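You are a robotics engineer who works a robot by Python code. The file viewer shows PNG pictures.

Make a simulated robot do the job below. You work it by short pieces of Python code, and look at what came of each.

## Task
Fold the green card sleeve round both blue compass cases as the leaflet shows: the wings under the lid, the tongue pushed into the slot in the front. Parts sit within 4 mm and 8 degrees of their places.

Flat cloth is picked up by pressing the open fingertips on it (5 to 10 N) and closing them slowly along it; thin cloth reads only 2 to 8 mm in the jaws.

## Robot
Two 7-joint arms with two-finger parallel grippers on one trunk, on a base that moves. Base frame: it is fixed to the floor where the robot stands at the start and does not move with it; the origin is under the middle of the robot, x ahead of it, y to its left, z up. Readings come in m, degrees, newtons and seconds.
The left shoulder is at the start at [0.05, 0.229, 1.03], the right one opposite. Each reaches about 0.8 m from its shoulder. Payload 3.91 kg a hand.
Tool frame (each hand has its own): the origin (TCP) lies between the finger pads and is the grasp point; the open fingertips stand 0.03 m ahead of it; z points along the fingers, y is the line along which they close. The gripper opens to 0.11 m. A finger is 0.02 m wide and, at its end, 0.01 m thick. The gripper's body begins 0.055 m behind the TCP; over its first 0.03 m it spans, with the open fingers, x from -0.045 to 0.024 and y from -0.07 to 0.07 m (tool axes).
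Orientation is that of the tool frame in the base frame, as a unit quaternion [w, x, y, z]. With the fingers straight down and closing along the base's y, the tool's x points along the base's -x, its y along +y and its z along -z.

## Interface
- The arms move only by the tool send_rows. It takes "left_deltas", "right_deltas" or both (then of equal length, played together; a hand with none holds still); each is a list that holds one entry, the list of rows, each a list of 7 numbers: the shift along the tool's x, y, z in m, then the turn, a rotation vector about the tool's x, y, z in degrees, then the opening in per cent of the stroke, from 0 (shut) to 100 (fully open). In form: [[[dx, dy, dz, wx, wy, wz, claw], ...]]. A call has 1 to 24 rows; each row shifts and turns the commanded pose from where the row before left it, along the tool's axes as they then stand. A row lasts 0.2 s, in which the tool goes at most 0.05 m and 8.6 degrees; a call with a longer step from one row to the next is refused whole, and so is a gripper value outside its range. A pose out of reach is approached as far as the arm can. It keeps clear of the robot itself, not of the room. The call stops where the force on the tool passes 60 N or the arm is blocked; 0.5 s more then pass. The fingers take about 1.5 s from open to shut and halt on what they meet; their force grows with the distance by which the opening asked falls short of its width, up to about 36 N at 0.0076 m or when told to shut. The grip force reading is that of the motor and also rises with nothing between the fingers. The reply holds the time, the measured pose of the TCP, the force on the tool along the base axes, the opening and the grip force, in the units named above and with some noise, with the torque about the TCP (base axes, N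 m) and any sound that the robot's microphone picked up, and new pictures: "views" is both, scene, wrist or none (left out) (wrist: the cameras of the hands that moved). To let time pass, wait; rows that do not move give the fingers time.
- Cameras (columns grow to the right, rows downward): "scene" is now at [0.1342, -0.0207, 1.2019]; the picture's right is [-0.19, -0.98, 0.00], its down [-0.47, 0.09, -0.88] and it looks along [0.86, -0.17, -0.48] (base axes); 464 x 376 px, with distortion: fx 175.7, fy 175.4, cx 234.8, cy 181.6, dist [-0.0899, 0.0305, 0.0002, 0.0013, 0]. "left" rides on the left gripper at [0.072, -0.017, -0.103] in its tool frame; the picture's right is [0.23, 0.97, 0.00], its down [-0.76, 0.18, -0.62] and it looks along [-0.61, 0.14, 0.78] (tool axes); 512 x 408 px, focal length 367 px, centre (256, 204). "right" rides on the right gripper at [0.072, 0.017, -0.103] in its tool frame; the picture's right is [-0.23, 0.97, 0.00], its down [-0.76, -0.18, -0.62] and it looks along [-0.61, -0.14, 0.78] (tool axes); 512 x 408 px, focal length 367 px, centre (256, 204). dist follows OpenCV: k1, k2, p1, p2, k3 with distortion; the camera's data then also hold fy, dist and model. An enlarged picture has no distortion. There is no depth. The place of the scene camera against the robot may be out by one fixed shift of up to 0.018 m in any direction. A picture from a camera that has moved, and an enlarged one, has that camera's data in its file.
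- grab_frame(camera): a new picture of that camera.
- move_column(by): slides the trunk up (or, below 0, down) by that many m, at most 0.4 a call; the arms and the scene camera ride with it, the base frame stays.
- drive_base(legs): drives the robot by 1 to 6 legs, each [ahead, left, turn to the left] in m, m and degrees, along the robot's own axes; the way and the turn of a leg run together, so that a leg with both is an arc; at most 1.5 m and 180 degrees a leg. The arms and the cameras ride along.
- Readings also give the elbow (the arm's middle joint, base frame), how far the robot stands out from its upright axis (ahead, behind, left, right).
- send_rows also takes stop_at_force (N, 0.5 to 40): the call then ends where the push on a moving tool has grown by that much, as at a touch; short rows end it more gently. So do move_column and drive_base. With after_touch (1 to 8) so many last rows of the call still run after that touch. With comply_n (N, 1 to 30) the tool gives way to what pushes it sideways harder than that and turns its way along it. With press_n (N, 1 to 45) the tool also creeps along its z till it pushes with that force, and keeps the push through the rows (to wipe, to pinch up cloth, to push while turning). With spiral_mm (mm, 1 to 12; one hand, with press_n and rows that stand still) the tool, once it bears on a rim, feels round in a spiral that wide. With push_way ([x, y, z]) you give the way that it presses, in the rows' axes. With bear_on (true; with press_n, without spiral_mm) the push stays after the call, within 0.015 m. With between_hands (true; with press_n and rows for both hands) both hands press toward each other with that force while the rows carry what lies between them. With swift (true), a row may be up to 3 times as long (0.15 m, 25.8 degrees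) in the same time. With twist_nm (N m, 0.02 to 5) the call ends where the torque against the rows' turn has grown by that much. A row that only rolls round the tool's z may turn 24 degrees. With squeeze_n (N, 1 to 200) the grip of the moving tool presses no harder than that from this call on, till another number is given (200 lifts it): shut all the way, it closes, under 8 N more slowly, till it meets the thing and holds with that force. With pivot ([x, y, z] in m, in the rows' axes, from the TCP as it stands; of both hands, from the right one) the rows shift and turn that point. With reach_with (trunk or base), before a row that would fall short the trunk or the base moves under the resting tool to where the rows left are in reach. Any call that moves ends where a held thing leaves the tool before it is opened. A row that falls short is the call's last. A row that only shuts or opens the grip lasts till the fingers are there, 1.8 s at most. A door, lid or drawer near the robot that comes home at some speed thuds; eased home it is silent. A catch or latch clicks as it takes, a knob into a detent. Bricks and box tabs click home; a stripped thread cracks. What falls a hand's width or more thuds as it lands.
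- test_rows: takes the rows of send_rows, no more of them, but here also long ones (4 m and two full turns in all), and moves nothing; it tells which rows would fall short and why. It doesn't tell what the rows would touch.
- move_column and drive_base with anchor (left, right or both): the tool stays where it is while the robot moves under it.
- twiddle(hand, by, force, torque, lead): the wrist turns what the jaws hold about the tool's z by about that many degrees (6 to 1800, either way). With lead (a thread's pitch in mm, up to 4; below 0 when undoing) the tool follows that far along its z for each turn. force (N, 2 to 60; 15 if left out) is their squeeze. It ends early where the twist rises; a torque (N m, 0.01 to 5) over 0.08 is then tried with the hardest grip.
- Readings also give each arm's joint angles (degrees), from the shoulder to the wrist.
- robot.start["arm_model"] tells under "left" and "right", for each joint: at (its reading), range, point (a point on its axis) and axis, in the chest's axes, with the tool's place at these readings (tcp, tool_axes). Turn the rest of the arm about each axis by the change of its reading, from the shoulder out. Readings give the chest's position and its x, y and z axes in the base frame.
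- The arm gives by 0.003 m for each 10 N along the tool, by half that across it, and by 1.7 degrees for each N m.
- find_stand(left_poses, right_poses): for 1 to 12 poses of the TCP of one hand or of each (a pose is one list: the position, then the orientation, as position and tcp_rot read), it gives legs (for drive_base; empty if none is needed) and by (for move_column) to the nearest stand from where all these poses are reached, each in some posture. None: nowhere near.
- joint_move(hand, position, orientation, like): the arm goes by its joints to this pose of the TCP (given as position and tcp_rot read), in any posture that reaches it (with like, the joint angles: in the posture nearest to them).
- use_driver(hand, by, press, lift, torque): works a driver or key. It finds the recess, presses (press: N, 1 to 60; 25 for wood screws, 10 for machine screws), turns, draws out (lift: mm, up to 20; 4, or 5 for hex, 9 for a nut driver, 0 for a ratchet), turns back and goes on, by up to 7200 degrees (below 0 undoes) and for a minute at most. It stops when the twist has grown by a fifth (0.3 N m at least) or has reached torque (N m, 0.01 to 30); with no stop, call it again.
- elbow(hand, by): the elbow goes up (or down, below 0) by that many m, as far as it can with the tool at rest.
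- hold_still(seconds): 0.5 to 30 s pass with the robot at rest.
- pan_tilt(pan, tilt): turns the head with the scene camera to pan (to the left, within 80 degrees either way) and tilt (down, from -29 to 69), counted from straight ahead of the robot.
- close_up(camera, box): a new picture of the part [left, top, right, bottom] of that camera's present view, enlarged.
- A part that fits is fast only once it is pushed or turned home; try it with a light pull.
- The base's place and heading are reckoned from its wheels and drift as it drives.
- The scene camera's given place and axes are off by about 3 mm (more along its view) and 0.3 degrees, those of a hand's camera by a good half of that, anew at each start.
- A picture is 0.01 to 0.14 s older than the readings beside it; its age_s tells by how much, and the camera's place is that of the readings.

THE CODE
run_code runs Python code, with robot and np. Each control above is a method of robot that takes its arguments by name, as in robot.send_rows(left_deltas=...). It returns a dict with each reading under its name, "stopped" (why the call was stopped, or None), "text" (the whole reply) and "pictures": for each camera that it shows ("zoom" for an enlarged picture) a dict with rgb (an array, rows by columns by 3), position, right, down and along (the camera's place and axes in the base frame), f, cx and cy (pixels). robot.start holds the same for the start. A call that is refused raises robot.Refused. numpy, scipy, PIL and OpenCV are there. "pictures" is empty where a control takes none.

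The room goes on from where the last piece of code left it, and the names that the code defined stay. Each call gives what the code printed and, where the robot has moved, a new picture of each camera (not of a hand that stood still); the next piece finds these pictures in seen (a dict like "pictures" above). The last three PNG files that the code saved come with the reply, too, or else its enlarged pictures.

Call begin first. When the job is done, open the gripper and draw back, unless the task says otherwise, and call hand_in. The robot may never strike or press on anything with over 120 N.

Request:
begin()

```text
The code runs in /workdir/runs/start0.
clock: 0.0
left_position: [0.4877, 0.2711, 1.0828]
left_tcp_rot: [0.0, -0.001, 1.0, 0.0]
left_wrist_force: [0.7, -0.5, 0.1]
left_torque: [0.0, -0.03, 0.0]
left_grip_width: 0.11
left_gripper_force: 0.1
left_joint angles: [117.0, 42.4, -86.6, 76.8, 105.7, -115.2, 38.5]
left_elbow: [0.2623, 0.4245, 1.1421]
right_position: [0.401, -0.1108, 1.0651]
right_tcp_rot: [0.0, 0.0, 1.0, -0.001]
right_wrist_force: [0.6, -0.3, 0.3]
right_torque: [0.0, 0.02, -0.02]
right_grip_width: 0.1101
right_gripper_force: 0.0
right_joint angles: [107.7, 29.5, -70.3, 97.1, -69.3, 115.2, -105.0]
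right_elbow: [0.3133, -0.3672, 1.1209]
trunk travel left (down, up): [-0.25, 0.253]
robot x, y, heading: [0.0008, 0.0008, -0.2]
stands out: [0.536, 0.295, 0.486, 0.433]
chest position: [0.0002, 0.0003, 1.0288]
chest axes: [[1.0, 0.0, 0.0], [0.0, 1.0, 0.0], [0.0, 0.0, 1.0]]
head pan, tilt: [-11.2, 28.4]
at 0 s; pictures: scene, right, left
```

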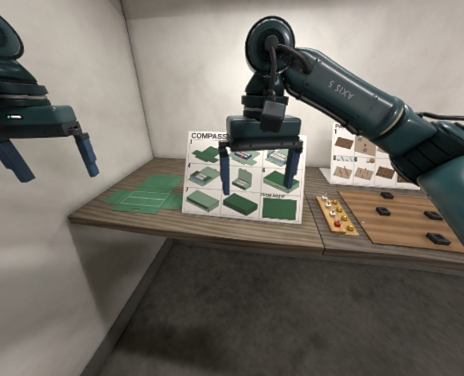

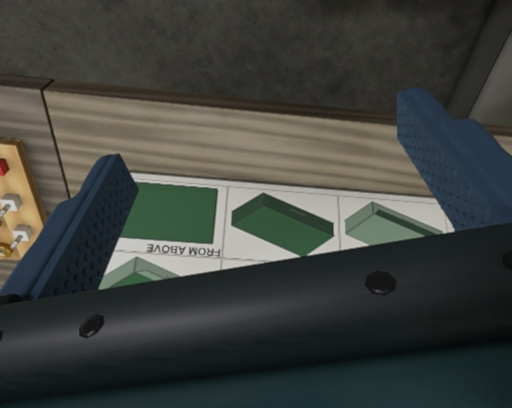

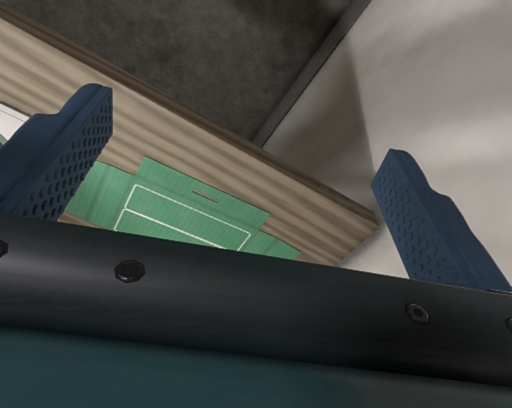

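```python
import numpy as np, cv2
from PIL import Image
print(robot.start.keys())
for k,v in robot.start['pictures'].items():
    print(k,{a:b for a,b in v.items() if a!='rgb'})
print(robot.start['arm_model'])
r=robot.close_up(camera='scene',box=[170,120,320,235])
Image.fromarray(r['pictures']['zoom']['rgb']).save('a.png')
r=robot.close_up(camera='scene',box=[60,140,200,240])
Image.fromarray(r['pictures']['zoom']['rgb']).save('b.png')
print(r['text'])
```

```text
dict_keys(['stopped', 'text', 'clock', 'left_position', 'left_tcp_rot', 'left_wrist_force', 'left_torque', 'left_grip_width', 'left_gripper_force', 'left_joint angles', 'left_elbow', 'right_position', 'right_tcp_rot', 'right_wrist_force', 'right_torque', 'right_grip_width', 'right_gripper_force', 'right_joint angles', 'right_elbow', 'trunk travel left (down, up)', 'robot x, y, heading', 'stands out', 'chest position', 'chest axes', 'head pan, tilt', 'pictures', 'arm_model'])
scene {'position': array([ 0.1342, -0.0207,  1.2019]), 'right': array([-0.1936, -0.9811,  0.    ]), 'down': array([-0.4662,  0.092 , -0.8799]), 'along': array([ 0.8632, -0.1704, -0.4752]), 'f': 175.7, 'cx': 234.8, 'cy': 181.6, 'fy': 175.4, 'dist': array([-0.0899,  0.0305,  0.0002,  0.0013,  0.    ]), 'model': 'radial', 'age_s': 0.036}
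right {'position': array([ 0.3291, -0.0942,  1.1684]), 'right': array([2.270e-01, 9.739e-01, 5.000e-04]), 'down': array([ 0.7617, -0.1778,  0.623 ]), 'along': array([ 0.6068, -0.141 , -0.7823]), 'f': 366.9, 'cx': 256.0, 'cy': 204.0, 'age_s': 0.016}
left {'position': array([0.4162, 0.2534, 1.1866]), 'right': array([-2.290e-01,  9.734e-01,  1.000e-04]), 'down': array([0.7613, 0.1791, 0.6231]), 'along': array([ 0.6066,  0.1428, -0.7821]), 'f': 366.9, 'cx': 256.0, 'cy': 204.0, 'age_s': 0.039}
{'left': {'at': [116.99, 42.39, -86.62, 76.77, 105.68, -115.17, 38.54], 'range': [[-66.0, 170.0], [-23.0, 147.0], [-147.0, 147.0], [2.0, 144.0], [-164.0, 164.0], [-115.0, 115.0], [-172.0, 172.0]], 'point': [[0.05, 0.1646, 0.0], [0.05, 0.229, 0.0], [0.1112, 0.2917, 0.0312], [0.2655, 0.4232, 0.1111], [0.3437, 0.3857, 0.1568], [0.4882, 0.2707, 0.2435], [0.4882, 0.2707, 0.1885]], 'axis': [[0.0, -1.0, 0.0], [-0.4538, 0.0, 0.8911], [-0.6582, -0.6742, -0.3352], [0.4884, -0.0436, -0.8715], [-0.7083, 0.5635, -0.4252], [-0.6226, -0.7825, 0.0003], [0.0003, 0.0002, 1.0]], 'slides': [False, False, False, False, False, False, False], 'tcp': [0.4881, 0.2707, 0.0535], 'tool_axes': [[-1.0, -0.0006, 0.0003], [-0.0006, 1.0, -0.0002], [-0.0003, -0.0002, -1.0]]}, 'right': {'at': [107.66, 29.53, -70.32, 97.13, -69.33, 115.16, -105.02], 'range': [[-66.0, 170.0], [-23.0, 147.0], [-147.0, 147.0], [2.0, 144.0], [-164.0, 164.0], [-115.0, 115.0], [-172.0, 172.0]], 'point': [[0.05, -0.1646, 0.0], [0.05, -0.229, 0.0], [0.1271, -0.2748, 0.0246], [0.3138, -0.3654, 0.0911], [0.3536, -0.2892, 0.1383], [0.4015, -0.1109, 0.225], [0.4014, -0.1109, 0.17]], 'axis': [[0.0, -1.0, 0.0], [0.3034, 0.0, -0.9529], [0.8291, -0.4928, 0.264], [-0.4438, -0.293, 0.8469], [0.2344, 0.8742, 0.4253], [-0.9659, 0.259, 0.0002], [-0.0001, 0.0002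, -1.0]], 'slides': [False, False, False, False, False, False, False], 'tcp': [0.4014, -0.1109, 0.035], 'tool_axes': [[-1.0, -0.0002, 0.0001], [-0.0002, 1.0, 0.0002], [-0.0001, 0.0002, -1.0]]}}
3.03 times; it has an f, cx and cy of its own
at 0 s; pictures: a.png, b.png
```

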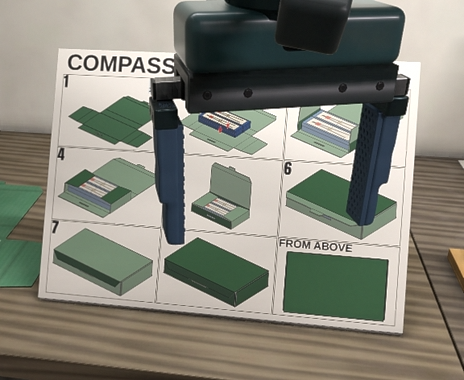

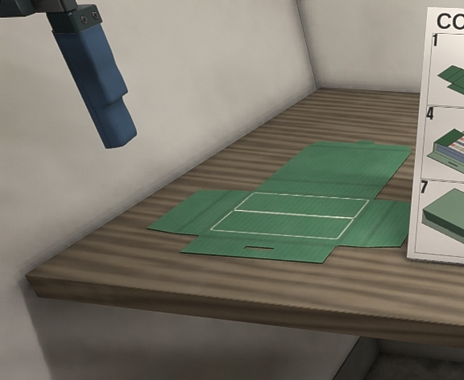

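```python
from scipy.spatial.transform import Rotation as Rot
S={'r':robot.start}
def upd(r):
    if 'left_position' in r: S['r']=r
    return r
def q2R(q): return Rot.from_quat([q[1],q[2],q[3],q[0]]).as_matrix()
def R2q(R):
    q=Rot.from_matrix(R).as_quat(); return [q[3],q[0],q[1],q[2]]
def pose(h):
    r=S['r']; return np.array(r[h+'_position'],float), q2R(r[h+'_tcp_rot'])
def save(p,n): Image.fromarray(p['rgb']).save(n)
ims=[]
for pan,tilt in [(60,25),(-60,25),(10,30)]:
    r=upd(robot.pan_tilt(pan=pan,tilt=tilt))
    save(r['pictures']['scene'],f'p{pan}.png')
print(r['text'])
```

```text
clock: 6.0
left_position: [0.4877, 0.2711, 1.0828]
left_tcp_rot: [0.0, -0.001, 1.0, 0.0]
left_wrist_force: [0.1, 0.6, -0.5]
left_torque: [-0.01, -0.02, -0.01]
left_grip_width: 0.11
left_gripper_force: 0.2
left_joint angles: [117.0, 42.4, -86.6, 76.8, 105.7, -115.2, 38.5]
left_elbow: [0.2623, 0.4245, 1.1421]
right_position: [0.401, -0.1107, 1.0652]
right_tcp_rot: [0.0, 0.0, 1.0, -0.001]
right_wrist_force: [-0.8, 0.9, 0.4]
right_torque: [0.01, 0.01, 0.02]
right_grip_width: 0.1101
right_gripper_force: 0.0
right_joint angles: [107.7, 29.5, -70.3, 97.1, -69.3, 115.2, -105.0]
right_elbow: [0.3133, -0.3672, 1.1209]
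trunk travel left (down, up): [-0.25, 0.253]
robot x, y, heading: [0.0008, 0.0008, -0.2]
stands out: [0.536, 0.295, 0.486, 0.433]
chest position: [0.0002, 0.0003, 1.0288]
chest axes: [[1.0, 0.0, 0.0], [0.0, 1.0, 0.0], [0.0, 0.0, 1.0]]
head pan, tilt: [10.0, 30.0]
at 6 s; pictures: scene, p60.png, p-60.png, p10.png
```

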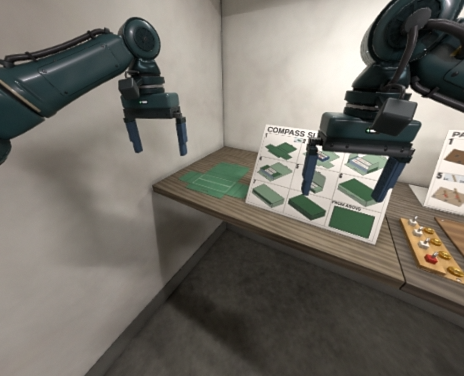

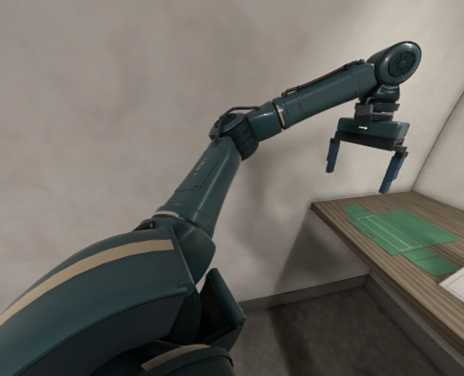

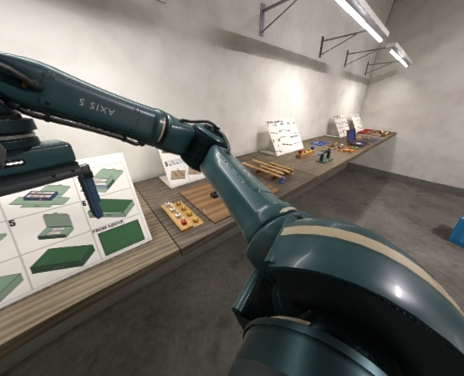

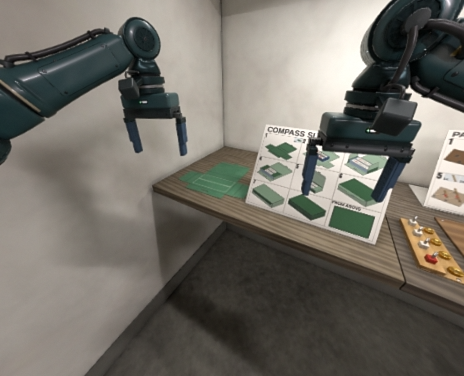

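```python
GR={'left':100,'right':100}
CMD={}
def mkrows(p0,R0,wps,step=0.04,ang=7.0):
    # wps: list of (p,R,claw[,n])
    rows=[];p=p0.copy();R=R0.copy()
    for w in wps:
        p1,R1,c=np.array(w[0],float),w[1],w[2]
        rv=Rot.from_matrix(R.T@R1).as_rotvec()
        n=max(1,int(np.ceil(np.linalg.norm(p1-p)/step-1e-9)),int(np.ceil(np.degrees(np.linalg.norm(rv))/ang-1e-9)))
        if len(w)>3: n=max(n,w[3])
        d=(p1-p)/n; dR=Rot.from_rotvec(rv/n).as_matrix()
        for i in range(n):
            rows.append([*(R.T@d),*np.degrees(rv/n),c])
            p=p+d;R=R@dR
    return [[float(x) for x in r] for r in rows]
def st(h=None,r=None):
    r=r or S['r']
    for k in ([h] if h else ['left','right']):
        R=q2R(r[k+'_tcp_rot'])
        print(k,'p',np.round(r[k+'_position'],4),'z',np.round(R[:,2],3),'y',np.round(R[:,1],3),'F',r[k+'_wrist_force'],'w',r[k+'_grip_width'],'gf',r[k+'_gripper_force'],'stop',r.get('stopped'), 't',r['clock'])
def go(h,p=None,R=None,c=None,step=0.04,ang=7.0,n=1,views='none',**kw):
    p0,R0=pose(h)
    if p is None:p=p0
    if R is None:R=R0
    if c is None:c=GR[h]
    GR[h]=c
    rows=mkrows(p0,R0,[(p,R,c,n)],step,ang)
    for i in range(0,len(rows),24):
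        r=upd(robot.send_rows(**{h+'_deltas':[rows[i:i+24]]},views=views,**kw))
        if r['stopped']: break
    st(h)
    return r
def tst(h,p,R):
    p0,R0=pose(h)
    rows=mkrows(p0,R0,[(p,R,GR[h])],0.04,7)
    if len(rows)>24: rows=mkrows(p0,R0,[(p,R,GR[h])],0.1,20)
    r=robot.test_rows(**{h+'_deltas':[rows]}); print(r['text']); return r
def ray(pic,u,v):
    f=pic['f'];fy=pic.get('fy',f)
    if 'dist' in pic and pic['dist'] is not None:
        K=np.array([[f,0,pic['cx']],[0,fy,pic['cy']],[0,0,1]])
        xy=cv2.undistortPointsIter(np.array([[[u,v]]],float),K,np.array(pic['dist']),None,None,(3,100,1e-9))[0,0]
    else: xy=[(u-pic['cx'])/f,(v-pic['cy'])/fy]
    d=np.array(pic['along'])+xy[0]*np.array(pic['right'])+xy[1]*np.array(pic['down'])
    return np.array(pic['position']),d/np.linalg.norm(d)
def onz(pic,u,v,z):
    o,d=ray(pic,u,v); return o+d*(z-o[2])/d[2]
def tri(*obs):
    A=np.zeros((3,3));b=np.zeros(3);rs=[]
    for pic,u,v in obs:
        o,d=ray(pic,u,v);M=np.eye(3)-np.outer(d,d);A+=M;b+=M@o;rs.append((o,M))
    p=np.linalg.solve(A,b)
    return p,[round(float(np.linalg.norm(M@(p-o))),4) for o,M in rs]
def proj(pic,P):
    P=np.atleast_2d(P)-np.array(pic['position'])
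    x=P@np.array(pic['right']);y=P@np.array(pic['down']);z=P@np.array(pic['along'])
    x=x/z;y=y/z
    if 'dist' in pic and pic['dist'] is not None:
        k1,k2,p1,p2,k3=pic['dist'];r2=x*x+y*y;g=1+k1*r2+k2*r2*r2+k3*r2**3
        x,y=x*g+2*p1*x*y+p2*(r2+2*x*x),y*g+p1*(r2+2*y*y)+2*p2*x*y
    return np.stack([pic['cx']+pic['f']*x,pic['cy']+pic.get('fy',pic['f'])*y],-1)
def zoom(cam,box,name=None,sc=1):
    p=robot.close_up(camera=cam,box=[int(b) for b in box])['pictures']['zoom']
    if name:
        im=Image.fromarray(p['rgb'])
        if sc!=1: im=im.resize((int(im.width*sc),int(im.height*sc)),Image.LANCZOS)
        im.save(name)
    return p
s0=robot.start['pictures']['scene'];l0=robot.start['pictures']['left']
print(tri((s0,69,217),(l0,378,222)))
print(tri((s0,113,213),(l0,269,212)))
print(tri((s0,156,216),(l0,145,156)))
r=go('right',[0.33,-0.30,1.08])
r=upd(robot.pan_tilt(pan=-12,tilt=25))
```

```text
(array([0.71584739, 0.49667003, 0.79546066]), [0.0058, 0.0058])
(array([0.74413843, 0.35029003, 0.77646094]), [0.0003, 0.0003])
(array([0.68604399, 0.1712438 , 0.78274352]), [0.0004, 0.0004])
right p [ 0.3309 -0.3004  1.0777] z [ 0.002  0.    -1.   ] y [-0.002  1.    -0.   ] F [-1.0, -0.2, -0.9] w 0.1101 gf 0.1 stop None t 7.7
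at 9 s; pictures: scene, right
```

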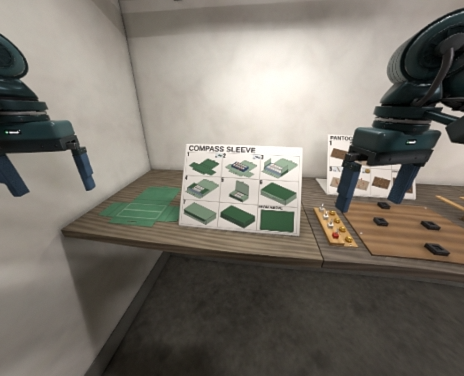

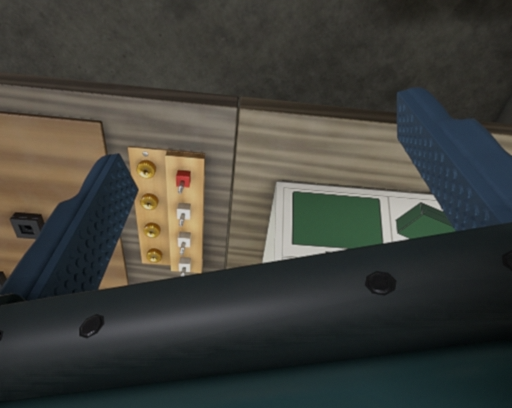

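```python
zoom('scene',[175,135,310,240],'a.png',2)
zoom('scene',[183,148,245,198],'b.png',2)
zoom('scene',[238,148,305,205],'c.png',2)
```

```text
at 9 s; pictures: a.png, b.png, c.png
```

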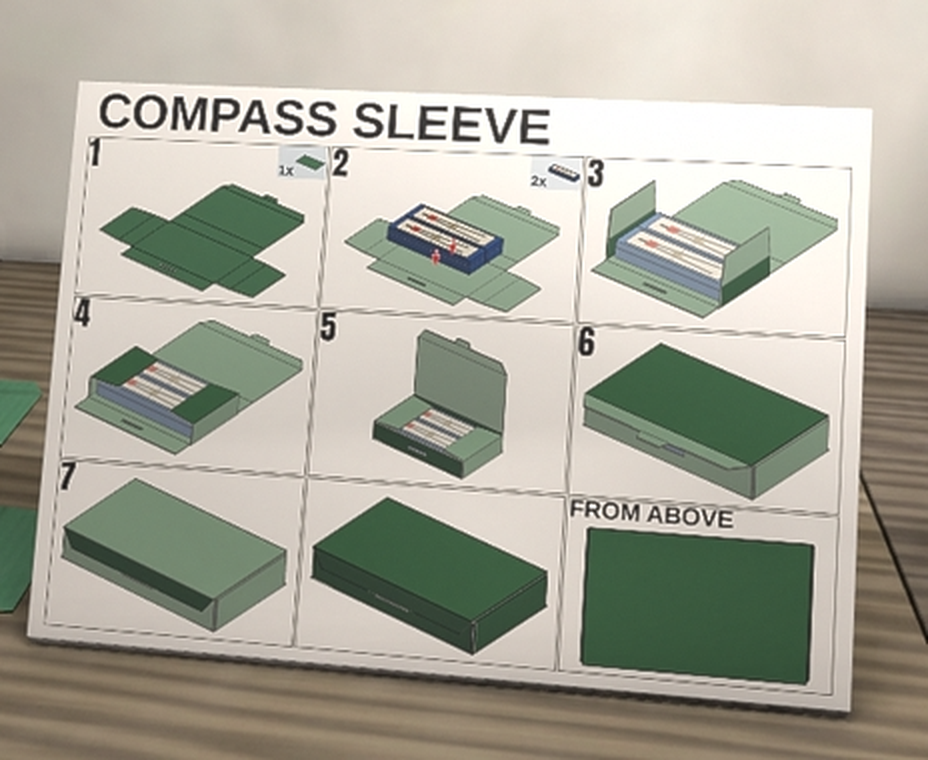

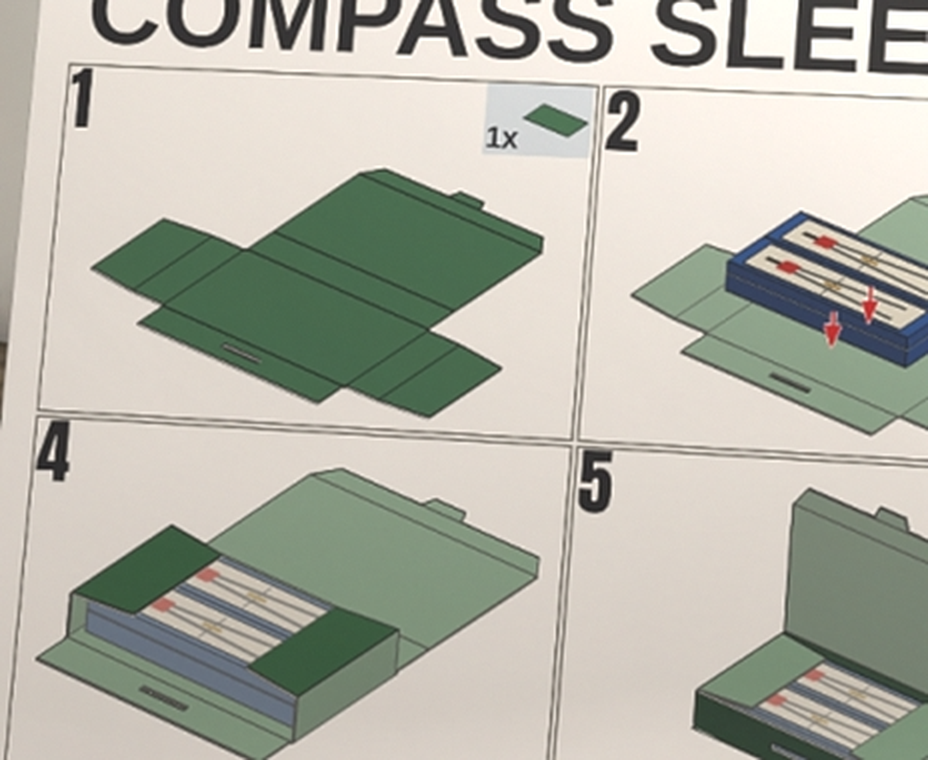

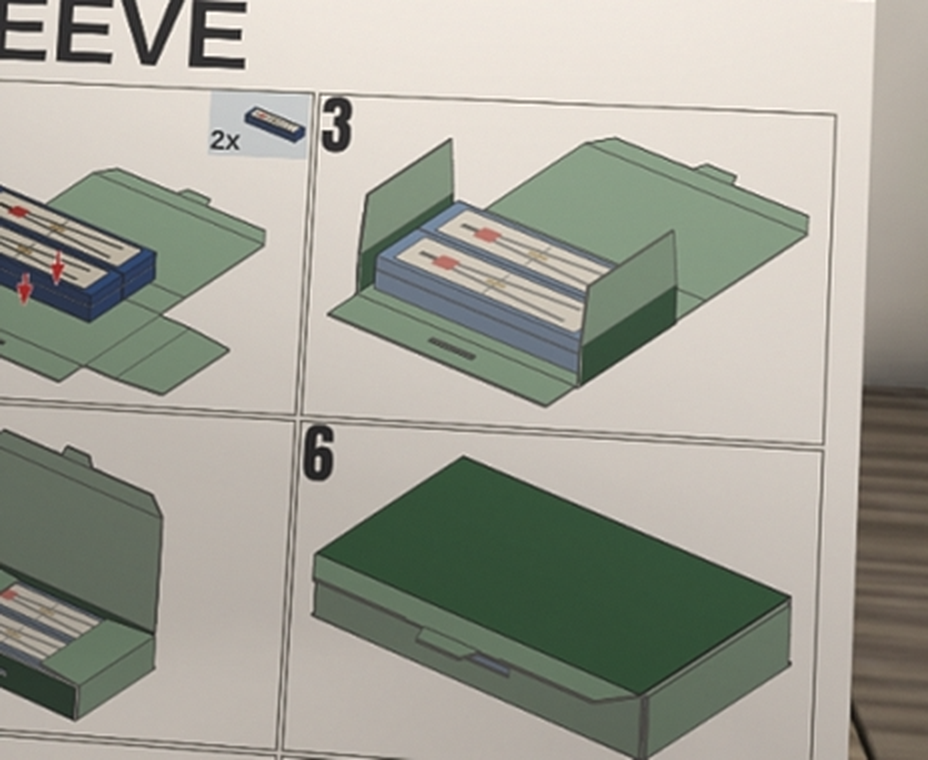

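```python
zoom('scene',[180,195,258,235],'a.png',2)
zoom('scene',[218,174,298,204],'b.png',2)
r=upd(robot.move_column(by=0.24))
r=upd(robot.pan_tilt(pan=0,tilt=35))
zoom('scene',[130,100,350,270],'c.png',2)
st()
```

```text
left p [0.4878 0.2698 1.3234] z [ 0.  0. -1.] y [-0.002  1.     0.   ] F [1.1, 0.2, -1.7] w 0.11 gf 0.1 stop None t 13.5
right p [ 0.3295 -0.2996  1.3185] z [ 0.    -0.002 -1.   ] y [ 0.     1.    -0.002] F [0.6, -0.6, 0.0] w 0.1101 gf 0.1 stop None t 13.5
at 14 s; pictures: scene, right, left, a.png, b.png, c.png
```

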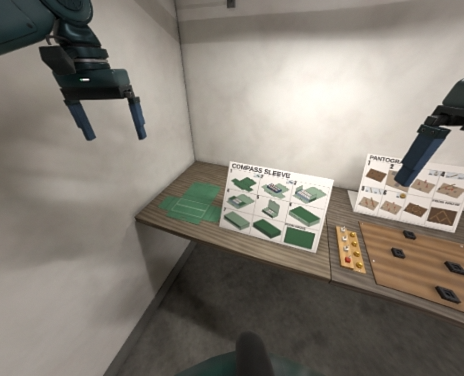

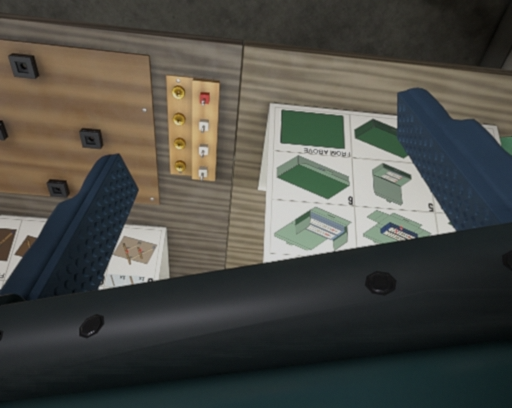

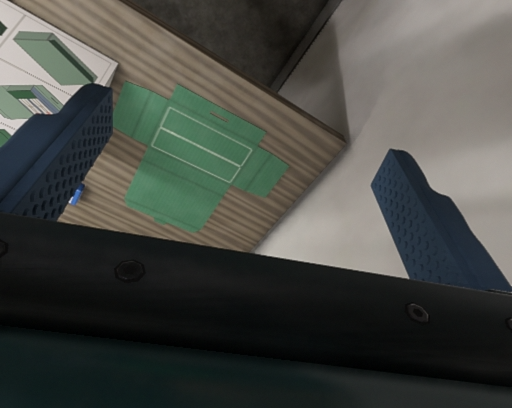

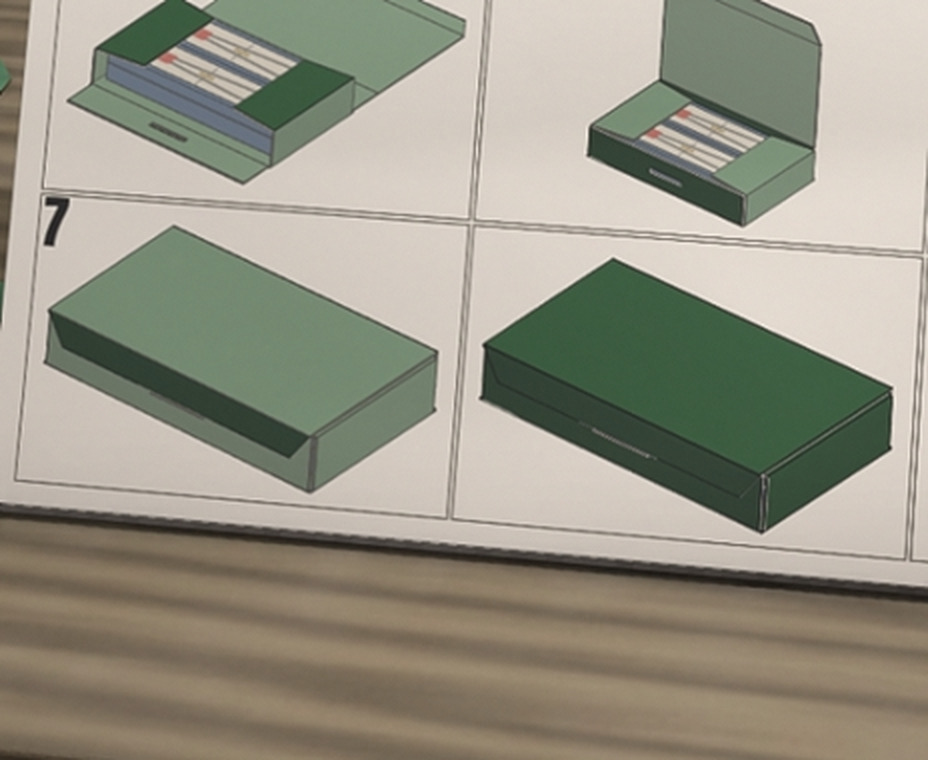

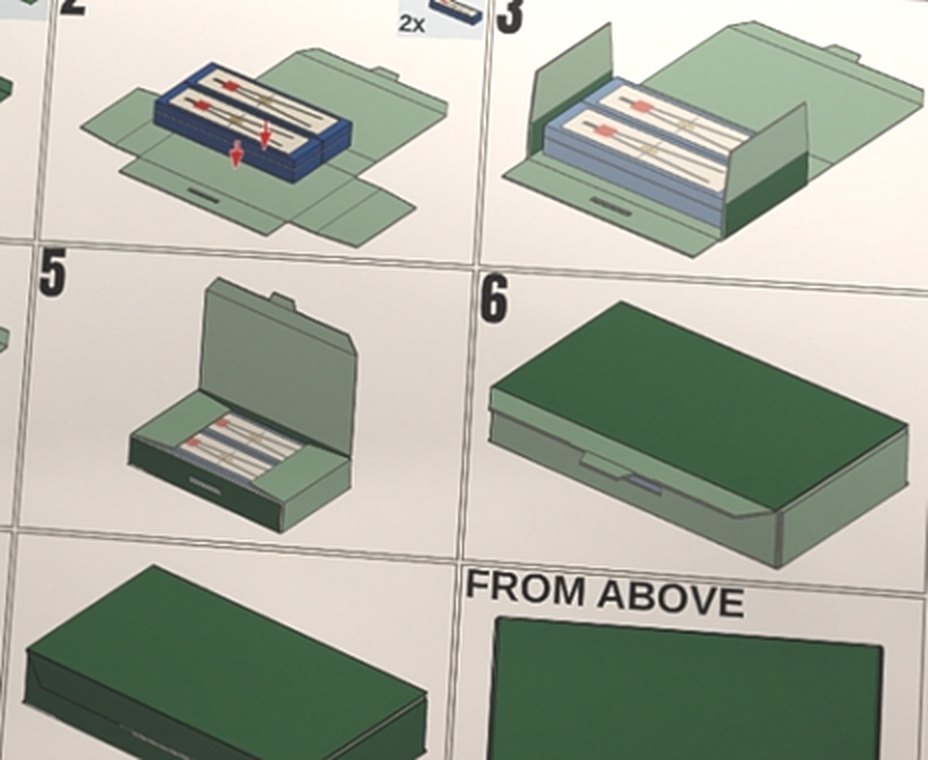

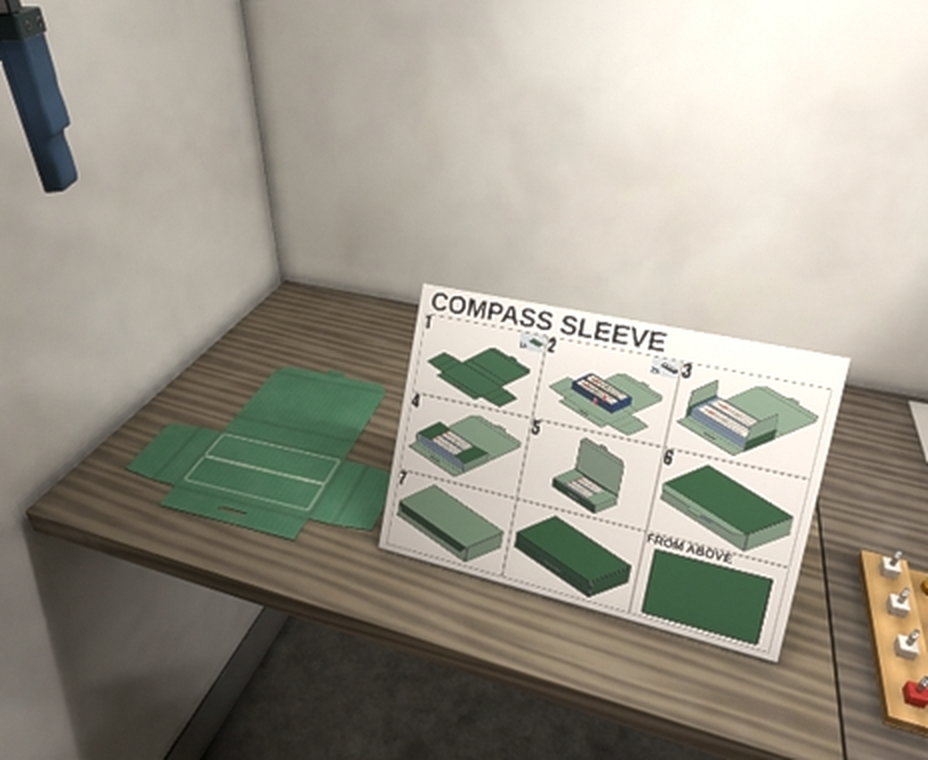

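```python
zt=0.777
sc=seen['scene'];L=seen['left'];Rr=seen['right']
for n,(u,v) in dict(corner=(136,216),back=(196,162),seam=(331,280),leafL=(220,222),leafR=(314,250)).items(): print(n,onz(sc,u,v,zt).round(3))
for n,(u,v) in dict(corner=(347,141),edge=(128,0),wall=(252,251),f1=(178,84),f2=(267,131),lid1=(125,204),lid2=(198,232),wl=(287,167),wr=(124,81),case=(78,192),leafL=(118,63)).items(): print('L',n,onz(L,u,v,zt).round(3))
for n,(u,v) in dict(seam=(243,44),e=(0,17),e2=(511,72),leafR=(270,103),leafRb=(258,190)).items(): print('R',n,onz(Rr,u,v,zt).round(3))
print(tri((sc,229,162),(s0,187,131)))
print(tri((sc,333,179),(s0,310,136)))
print(S['r']['text'])
```

```text
corner [0.748 0.511 0.777]
back [1.32  0.3   0.777]
seam [ 0.428 -0.352  0.777]
leafL [0.715 0.073 0.777]
leafR [ 0.555 -0.333  0.777]
L corner [0.72  0.512 0.777]
L edge [0.565 0.083 0.777]
L wall [1.067 0.397 0.777]
L f1 [0.681 0.173 0.777]
L f2 [0.735 0.351 0.777]
L lid1 [0.985 0.084 0.777]
L lid2 [1.033 0.256 0.777]
L wl [0.806 0.413 0.777]
L wr [0.698 0.079 0.777]
L case [ 0.974 -0.018  0.777]
L leafL [0.668 0.068 0.777]
R seam [ 0.422 -0.345  0.777]
R e [ 0.295 -0.713  0.777]
R e2 [0.573 0.1   0.777]
R leafR [ 0.534 -0.322  0.777]
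R leafRb [ 0.723 -0.388  0.777]
(array([0.79115099, 0.02529102, 1.06618527]), [0.0, 0.0])
(array([ 0.66741082, -0.37947901,  1.06028341]), [0.0077, 0.0077])
clock: 13.5
left_position: [0.4878, 0.2698, 1.3234]
left_tcp_rot: [0.0, -0.001, 1.0, 0.0]
left_wrist_force: [1.1, 0.2, -1.7]
left_torque: [0.0, 0.04, 0.06]
left_grip_width: 0.11
left_gripper_force: 0.1
left_joint angles: [117.2, 42.2, -86.5, 76.4, 105.7, -115.4, 38.5]
left_elbow: [0.2687, 0.4237, 1.3806]
right_position: [0.3295, -0.2996, 1.3185]
right_tcp_rot: [0.0, 0.0, 1.0, -0.001]
right_wrist_force: [0.6, -0.6, 0.0]
right_torque: [0.02, 0.02, -0.02]
right_grip_width: 0.1101
right_gripper_force: 0.1
right_joint angles: [134.6, 65.4, -94.8, 111.5, -57.6, 115.4, -127.2]
right_elbow: [0.1548, -0.5042, 1.3696]
trunk travel left (down, up): [-0.49, 0.013]
robot x, y, heading: [0.0008, 0.0008, -0.2]
stands out: [0.536, 0.295, 0.486, 0.566]
chest position: [0.0004, -0.0002, 1.2675]
chest axes: [[1.0, 0.0, 0.0], [0.0, 1.0, 0.0], [0.0, 0.0, 1.0]]
head pan, tilt: [0.0, 35.1]
at 14 s; pictures: none, as the robot has not moved
```

```python
r=upd(robot.drive_base(legs=[[0,0,-19],[0.12,0.14,0]]))
print(r['text'])
r=upd(robot.pan_tilt(pan=20,tilt=45))
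```

```text
clock: 16.5
left_position: [0.7068, 0.1927, 1.3236]
left_tcp_rot: [0.0, 0.161, 0.987, 0.0]
left_wrist_force: [-0.1, -0.6, 0.2]
left_torque: [0.02, -0.02, 0.01]
left_grip_width: 0.11
left_gripper_force: 0.0
left_joint angles: [117.2, 42.2, -86.5, 76.4, 105.7, -115.5, 38.5]
left_elbow: [0.546, 0.4083, 1.3811]
right_position: [0.375, -0.298, 1.3178]
right_tcp_rot: [0.0, 0.16, 0.987, 0.0]
right_wrist_force: [-0.2, 0.8, -0.1]
right_torque: [0.0, 0.01, 0.01]
right_grip_width: 0.1101
right_gripper_force: 0.0
right_joint angles: [134.6, 65.4, -94.8, 111.5, -57.6, 115.5, -127.2]
right_elbow: [0.1466, -0.4359, 1.3709]
trunk travel left (down, up): [-0.488, 0.015]
robot x, y, heading: [0.1609, 0.0894, -18.5]
stands out: [0.535, 0.295, 0.485, 0.567]
chest position: [0.157, 0.0923, 1.2672]
chest axes: [[0.9481, -0.3181, 0.0006], [0.3181, 0.9481, 0.0007], [-0.0008, -0.0004, 1.0]]
head pan, tilt: [0.0, 35.1]
at 18 s; pictures: scene, right, left
```

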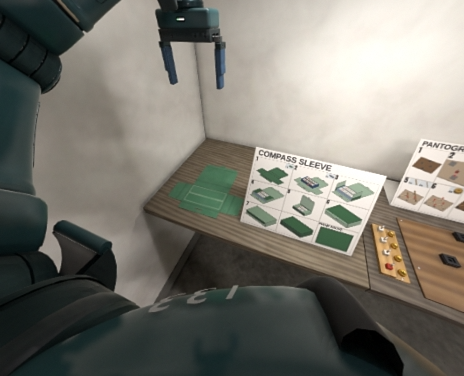

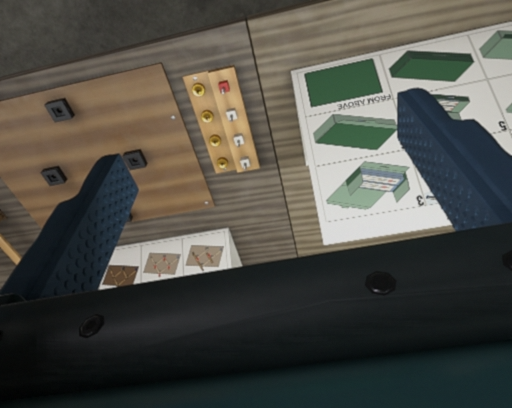

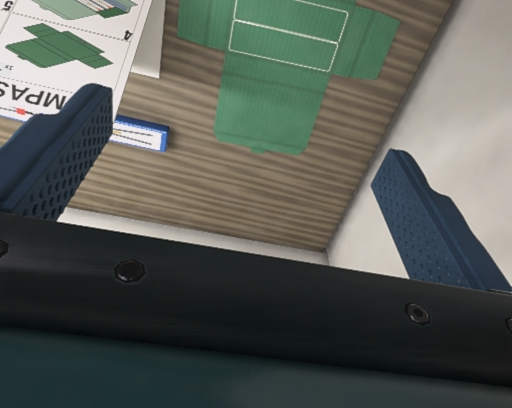

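```python
TH=np.radians(-19.0)
RB=Rot.from_rotvec([0,0,TH]).as_matrix()
def B(u,v,z): return RB@np.array([u,v,z],float)
def iB(p): return (np.asarray(p,float)@RB)
RD=np.array([[-1,0,0],[0,1,0],[0,0,-1.]])
def rot(ax,d): 
    a={'x':[1,0,0],'y':[0,1,0],'z':[0,0,1]}[ax] if isinstance(ax,str) else ax
    a=np.array(a,float);return Rot.from_rotvec(np.radians(d)*a/np.linalg.norm(a)).as_matrix()
def O(yaw=0,pitch=0,roll=0):
    # pitch>0: fingers point forward (away from camera side); roll>0: fingers point to left
    return RB@rot('z',yaw)@rot('y',-pitch)@rot('x',roll)@RD
def st(h=None,r=None):
    r=r or S['r']
    for k in ([h] if h else ['left','right']):
        R=RB.T@q2R(r[k+'_tcp_rot'])
        print(k,'p',np.round(iB(r[k+'_position']),4),'z',np.round(R[:,2],3),'y',np.round(R[:,1],3),'F',iB(r[k+'_wrist_force']).round(1),'w',r[k+'_grip_width'],'gf',r[k+'_gripper_force'],'el',iB(r[k+'_elbow']).round(2),'j',np.round(r[k+'_joint angles']).astype(int),'stop',r.get('stopped'), 't',r['clock'])
st()
L=seen['left']
for n,(u,v) in dict(c1=(170,125),c2=(166,151),red=(21,111),corner=(327,250),wall=(450,0),foot=(160,78)).items(): print('L',n,iB(onz(L,u,v,zt)).round(3))
tst('left',B(0.80,0.22,1.2),O(0,-15))
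tst('left',B(0.80,0.22,1.2),O(0,0))
```

```text
left p [0.6055 0.4136 1.3243] z [ 0.  0. -1.] y [-0.008  1.     0.   ] F [0.  0.  0.2] w 0.11 gf 0.0 el [0.38 0.56 1.38] j [ 117   42  -86   76  106 -116   38] stop None t 17.7
right p [ 0.4527 -0.1593  1.3184] z [ 0.  0. -1.] y [-0.01  1.    0.  ] F [-0.5 -0.1  0.7] w 0.1101 gf 0.0 el [ 0.28 -0.36  1.37] j [ 135   65  -95  112  -58  115 -127] stop None t 17.7
L c1 [0.885 0.311 0.777]
L c2 [0.944 0.308 0.777]
L red [0.922 0.035 0.777]
L corner [1.136 0.727 0.777]
L wall [0.565 0.718 0.777]
L foot [0.797 0.285 0.777]
left hand would fall short: row 5, 6, 7, 8 (row 5: joint 6 at its end (1 is at the shoulder); short by 0.008 m and 0.0 degrees; no clear posture reaches the last pose from here; it does with the base 0.2 m ahead and 0.0 to the left; with reach_with the robot looks for a place from which the rows are in reach)
left hand would fall short: row 7, 8 (row 7: the arm is stretched; short by 0.037 m and 0.0 degrees; no clear posture reaches the last pose from here; it does with the base 0.1 m ahead and 0.0 to the left; it does with the tool turned by [-10.0, -28.0, 0.0] degrees about the base axes; with reach_with the robot looks for a place from which the rows are in reach)
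at 18 s; pictures: scene
```

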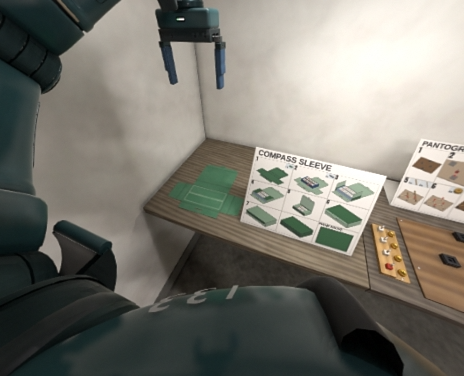

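```python
r=go('right',B(0.55,-0.1,1.30),O(-80))
r=go('right',B(0.60,-0.05,1.30),O(-165),views='wrist')
```

```text
right p [ 0.5514 -0.1006  1.2992] z [-0.006  0.001 -1.   ] y [ 0.985  0.172 -0.006] F [-0.2  0.3  0.1] w 0.1101 gf 0.1 el [ 0.34 -0.3   1.41] j [ 132   48 -106   96  -60  103  -52] stop None t 20.7
right p [ 0.5988 -0.0494  1.3016] z [ 0.008  0.002 -1.   ] y [ 0.253 -0.968 -0.   ] F [ 0.   1.2 -0.6] w 0.1101 gf 0.2 el [ 0.37 -0.24  1.46] j [ 136   33 -119   83  -53   94   28] stop None t 23.7
at 24 s; pictures: scene, right
```

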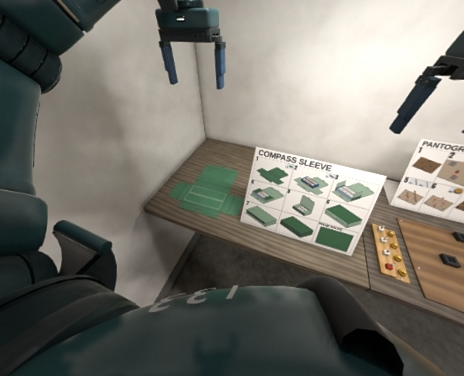

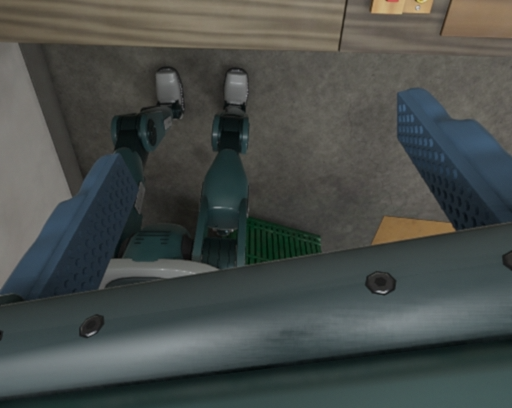

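```python
r=upd(robot.drive_base(legs=[[0.16,0,0]]))
print(r['text'])
r=go('right',B(0.80,0.0,1.28),O(-165),views='wrist')
```

```text
clock: 25.4
left_position: [0.8597, 0.1428, 1.3228]
left_tcp_rot: [-0.001, 0.161, 0.987, 0.0]
left_wrist_force: [0.1, 0.5, -0.3]
left_torque: [0.02, 0.0, -0.01]
left_grip_width: 0.11
left_gripper_force: 0.1
left_joint angles: [117.2, 42.2, -86.5, 76.4, 105.7, -115.5, 38.5]
left_elbow: [0.6955, 0.3585, 1.3795]
right_position: [0.703, -0.2922, 1.3018]
right_tcp_rot: [0.002, 0.999, -0.036, 0.003]
right_wrist_force: [-0.1, -0.7, -0.5]
right_torque: [-0.01, 0.0, -0.03]
right_grip_width: 0.1101
right_gripper_force: 0.1
right_joint angles: [136.2, 32.5, -119.0, 83.2, -53.1, 94.1, 27.7]
right_elbow: [0.4228, -0.3977, 1.4546]
trunk travel left (down, up): [-0.487, 0.016]
robot x, y, heading: [0.3105, 0.0425, -18.3]
stands out: [0.579, 0.295, 0.486, 0.455]
chest position: [0.3115, 0.0418, 1.2674]
chest axes: [[0.9482, -0.3176, -0.0008], [0.3176, 0.9482, 0.0], [0.0007, -0.0002, 1.0]]
head pan, tilt: [20.0, 45.0]
right p [ 8.0230e-01 -8.0000e-04  1.2787e+00] z [-0.004  0.001 -1.   ] y [ 0.257 -0.966 -0.002] F [-0.2  0.5 -0.5] w 0.1101 gf 0.0 el [ 0.57 -0.19  1.44] j [ 129   22 -118   72  -53   92   27] stop None t 26.5
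at 26 s; pictures: scene, right, left
```

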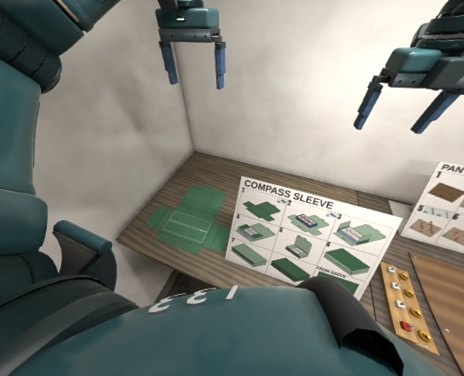

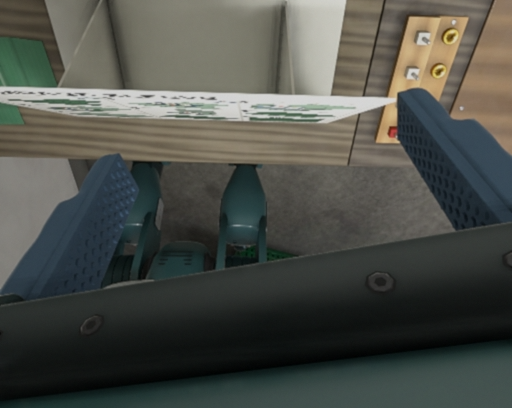

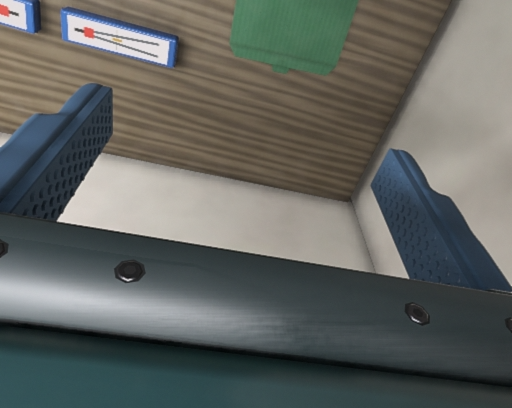

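```python
L1=seen['left']; R1=seen['right']
r=go('right',B(0.93,-0.02,1.25),O(-165,0),views='wrist')
R2=r['pictures']['right']; save(R2,'a.png')
r=go('right',B(0.70,-0.15,1.28),O(-60,0))
r=go('left',B(0.70,0.27,1.25),O(-13,0),views='wrist')
L2=r['pictures']['left']
```

```text
right p [ 0.9154 -0.016   1.2527] z [ 0.004  0.001 -1.   ] y [ 0.257 -0.966 -0.   ] F [ 0.9 -0.  -0.5] w 0.1101 gf 0.1 el [ 0.63 -0.06  1.36] j [ 108   -2 -111    9  -65  104   -3] stop None t 28.4
right p [ 0.6996 -0.1522  1.2824] z [ 0.004 -0.001 -1.   ] y [0.865 0.502 0.003] F [ 1.4 -0.   0.3] w 0.1101 gf 0.0 el [ 0.48 -0.34  1.37] j [ 126   58 -100  100  -67  107  -76] stop None t 32.1
left p [0.7002 0.2682 1.2484] z [ 0.002  0.006 -1.   ] y [0.224 0.975 0.006] F [-0.2  0.   0.3] w 0.11 gf 0.0 el [0.57 0.53 1.39] j [116  35 -93 101 114 -98  54] stop None t 33.6
at 34 s; pictures: scene, right, left, a.png
```

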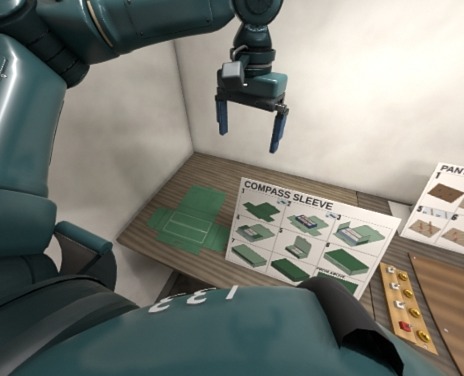

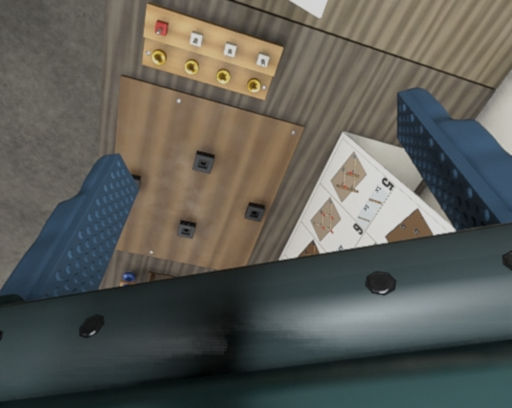

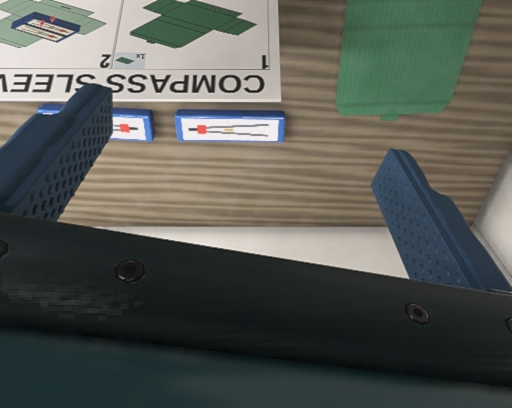

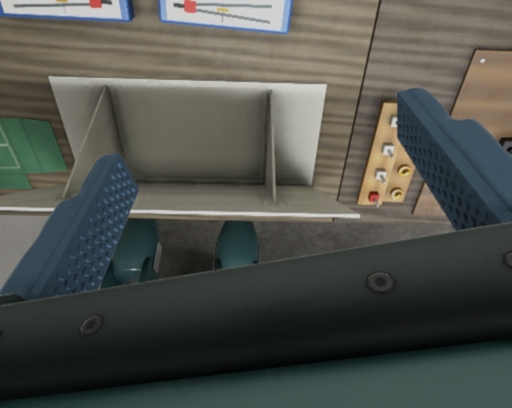

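```python
ZA=zoom('left',[160,75,300,185],'a.png',1.5)
r=go('left',B(0.76,0.17,1.22),O(-13,0),views='wrist')
L3=r['pictures']['left']
ZB=zoom('left',[110,0,410,240],'b.png',1.5)
save(L3,'c.png')
```

```text
left p [0.7599 0.1718 1.2224] z [-0.002 -0.006 -1.   ] y [ 0.226  0.974 -0.006] F [ 0.   0.  -0.5] w 0.11 gf 0.0 el [0.61 0.43 1.38] j [111  15 -95  79 110 -94  51] stop None t 34.7
at 35 s; pictures: scene, left, a.png, b.png, c.png
```

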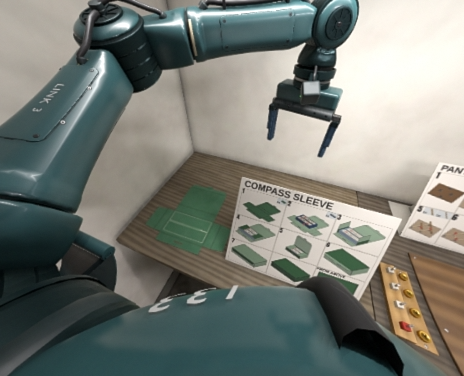

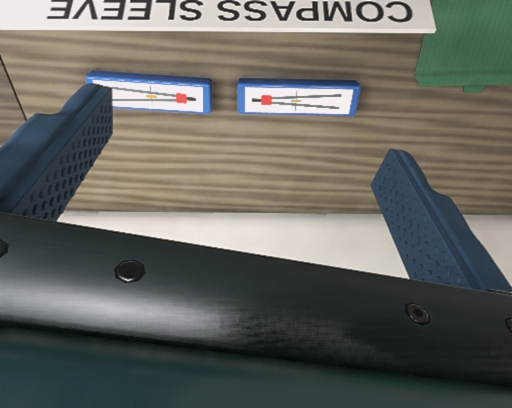

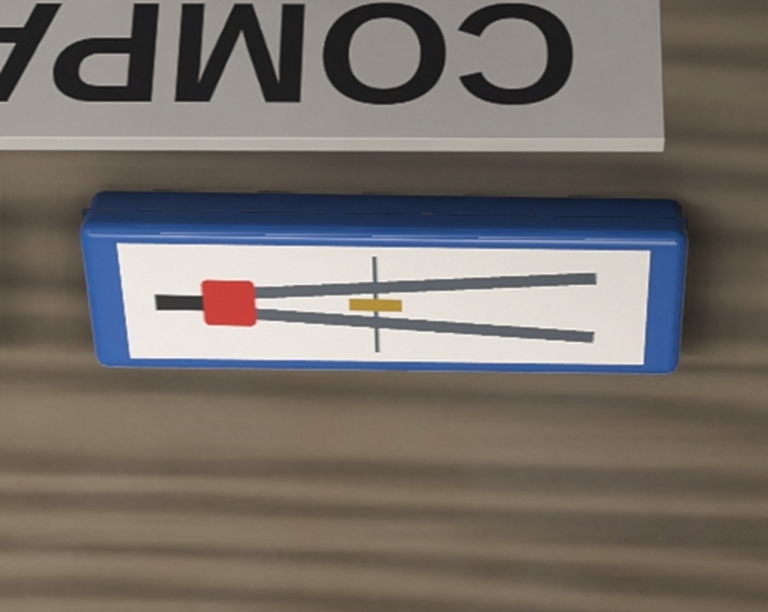

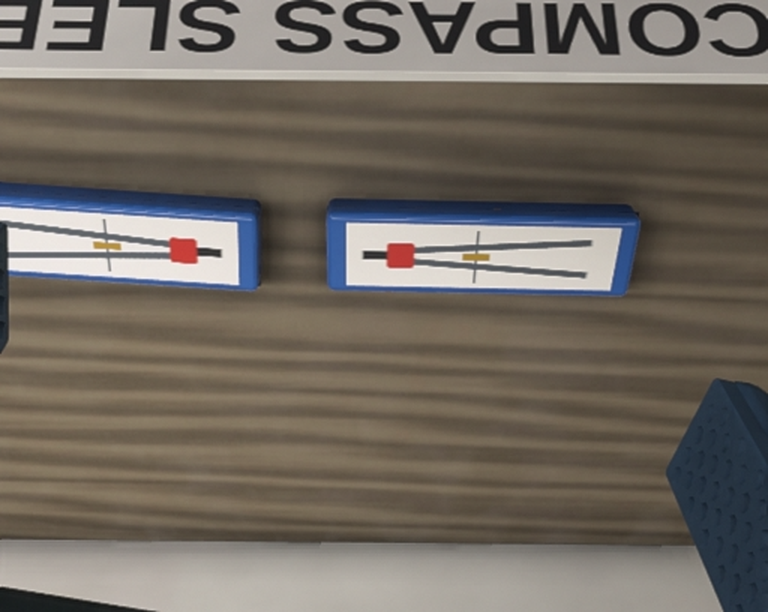

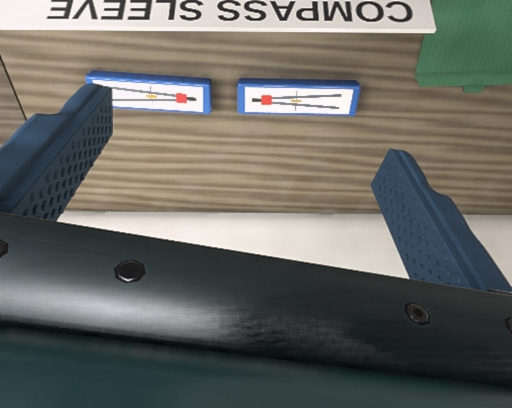

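```python
def T(*obs):
    p,e=tri(*obs); return iB(p).round(4),e
print('redA',T((ZA,229/1.5,303/1.5),(ZB,400/1.5,256/1.5),(L1,89,32.5),(R2,96,2)))
print('midA',T((ZA,376/1.5,305/1.5),(ZB,476/1.5,257/1.5),(L1,117,40)))
print('redB',T((L2,124.5,128),(ZB,183/1.5,251/1.5),(R2,190,6),(L1,3,10)))
print('midB',T((ZB,107/1.5,246/1.5),(R2,222,10)))
print('leaf top L',T((L2,281,101),(L3,435,32)))
for u,v in [(81,234),(688,240),(678,373),(99,365)]: print(iB(onz(ZA,u/1.5,v/1.5,0.803)).round(4))
print('foot',iB(onz(R2,50,77,zt)),iB(onz(R2,326,85,zt)))
r=go('left',B(0.62,0.44,1.15),O(-13,-10),views='wrist')
L4=r['pictures']['left']
```

```text
redA (array([0.8935, 0.185 , 0.8287]), [0.0011, 0.0014, 0.0017, 0.0028])
midA (array([0.8932, 0.2262, 0.8295]), [0.001, 0.0011, 0.0006])
redB (array([0.8914, 0.0649, 0.8287]), [0.0016, 0.0011, 0.004, 0.0024])
midB (array([0.8898, 0.0247, 0.8301]), [0.0024, 0.0024])
leaf top L (array([0.7478, 0.2898, 1.0604]), [0.0006, 0.0006])
[0.8832 0.1398 0.803 ]
[0.8853 0.3176 0.803 ]
[0.9294 0.3167 0.803 ]
[0.9264 0.1394 0.803 ]
foot [0.7777637  0.30517656 0.777     ] [ 0.77808512 -0.13244203  0.777     ]
left p [0.6213 0.4398 1.1483] z [-0.169  0.035 -0.985] y [ 0.228  0.974 -0.004] F [ 0.1 -0.1  0.2] w 0.11 gf 0.0 el [0.45 0.65 1.31] j [ 111   69 -101  121  107 -101   39] stop None t 36.8
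at 37 s; pictures: scene, left
```

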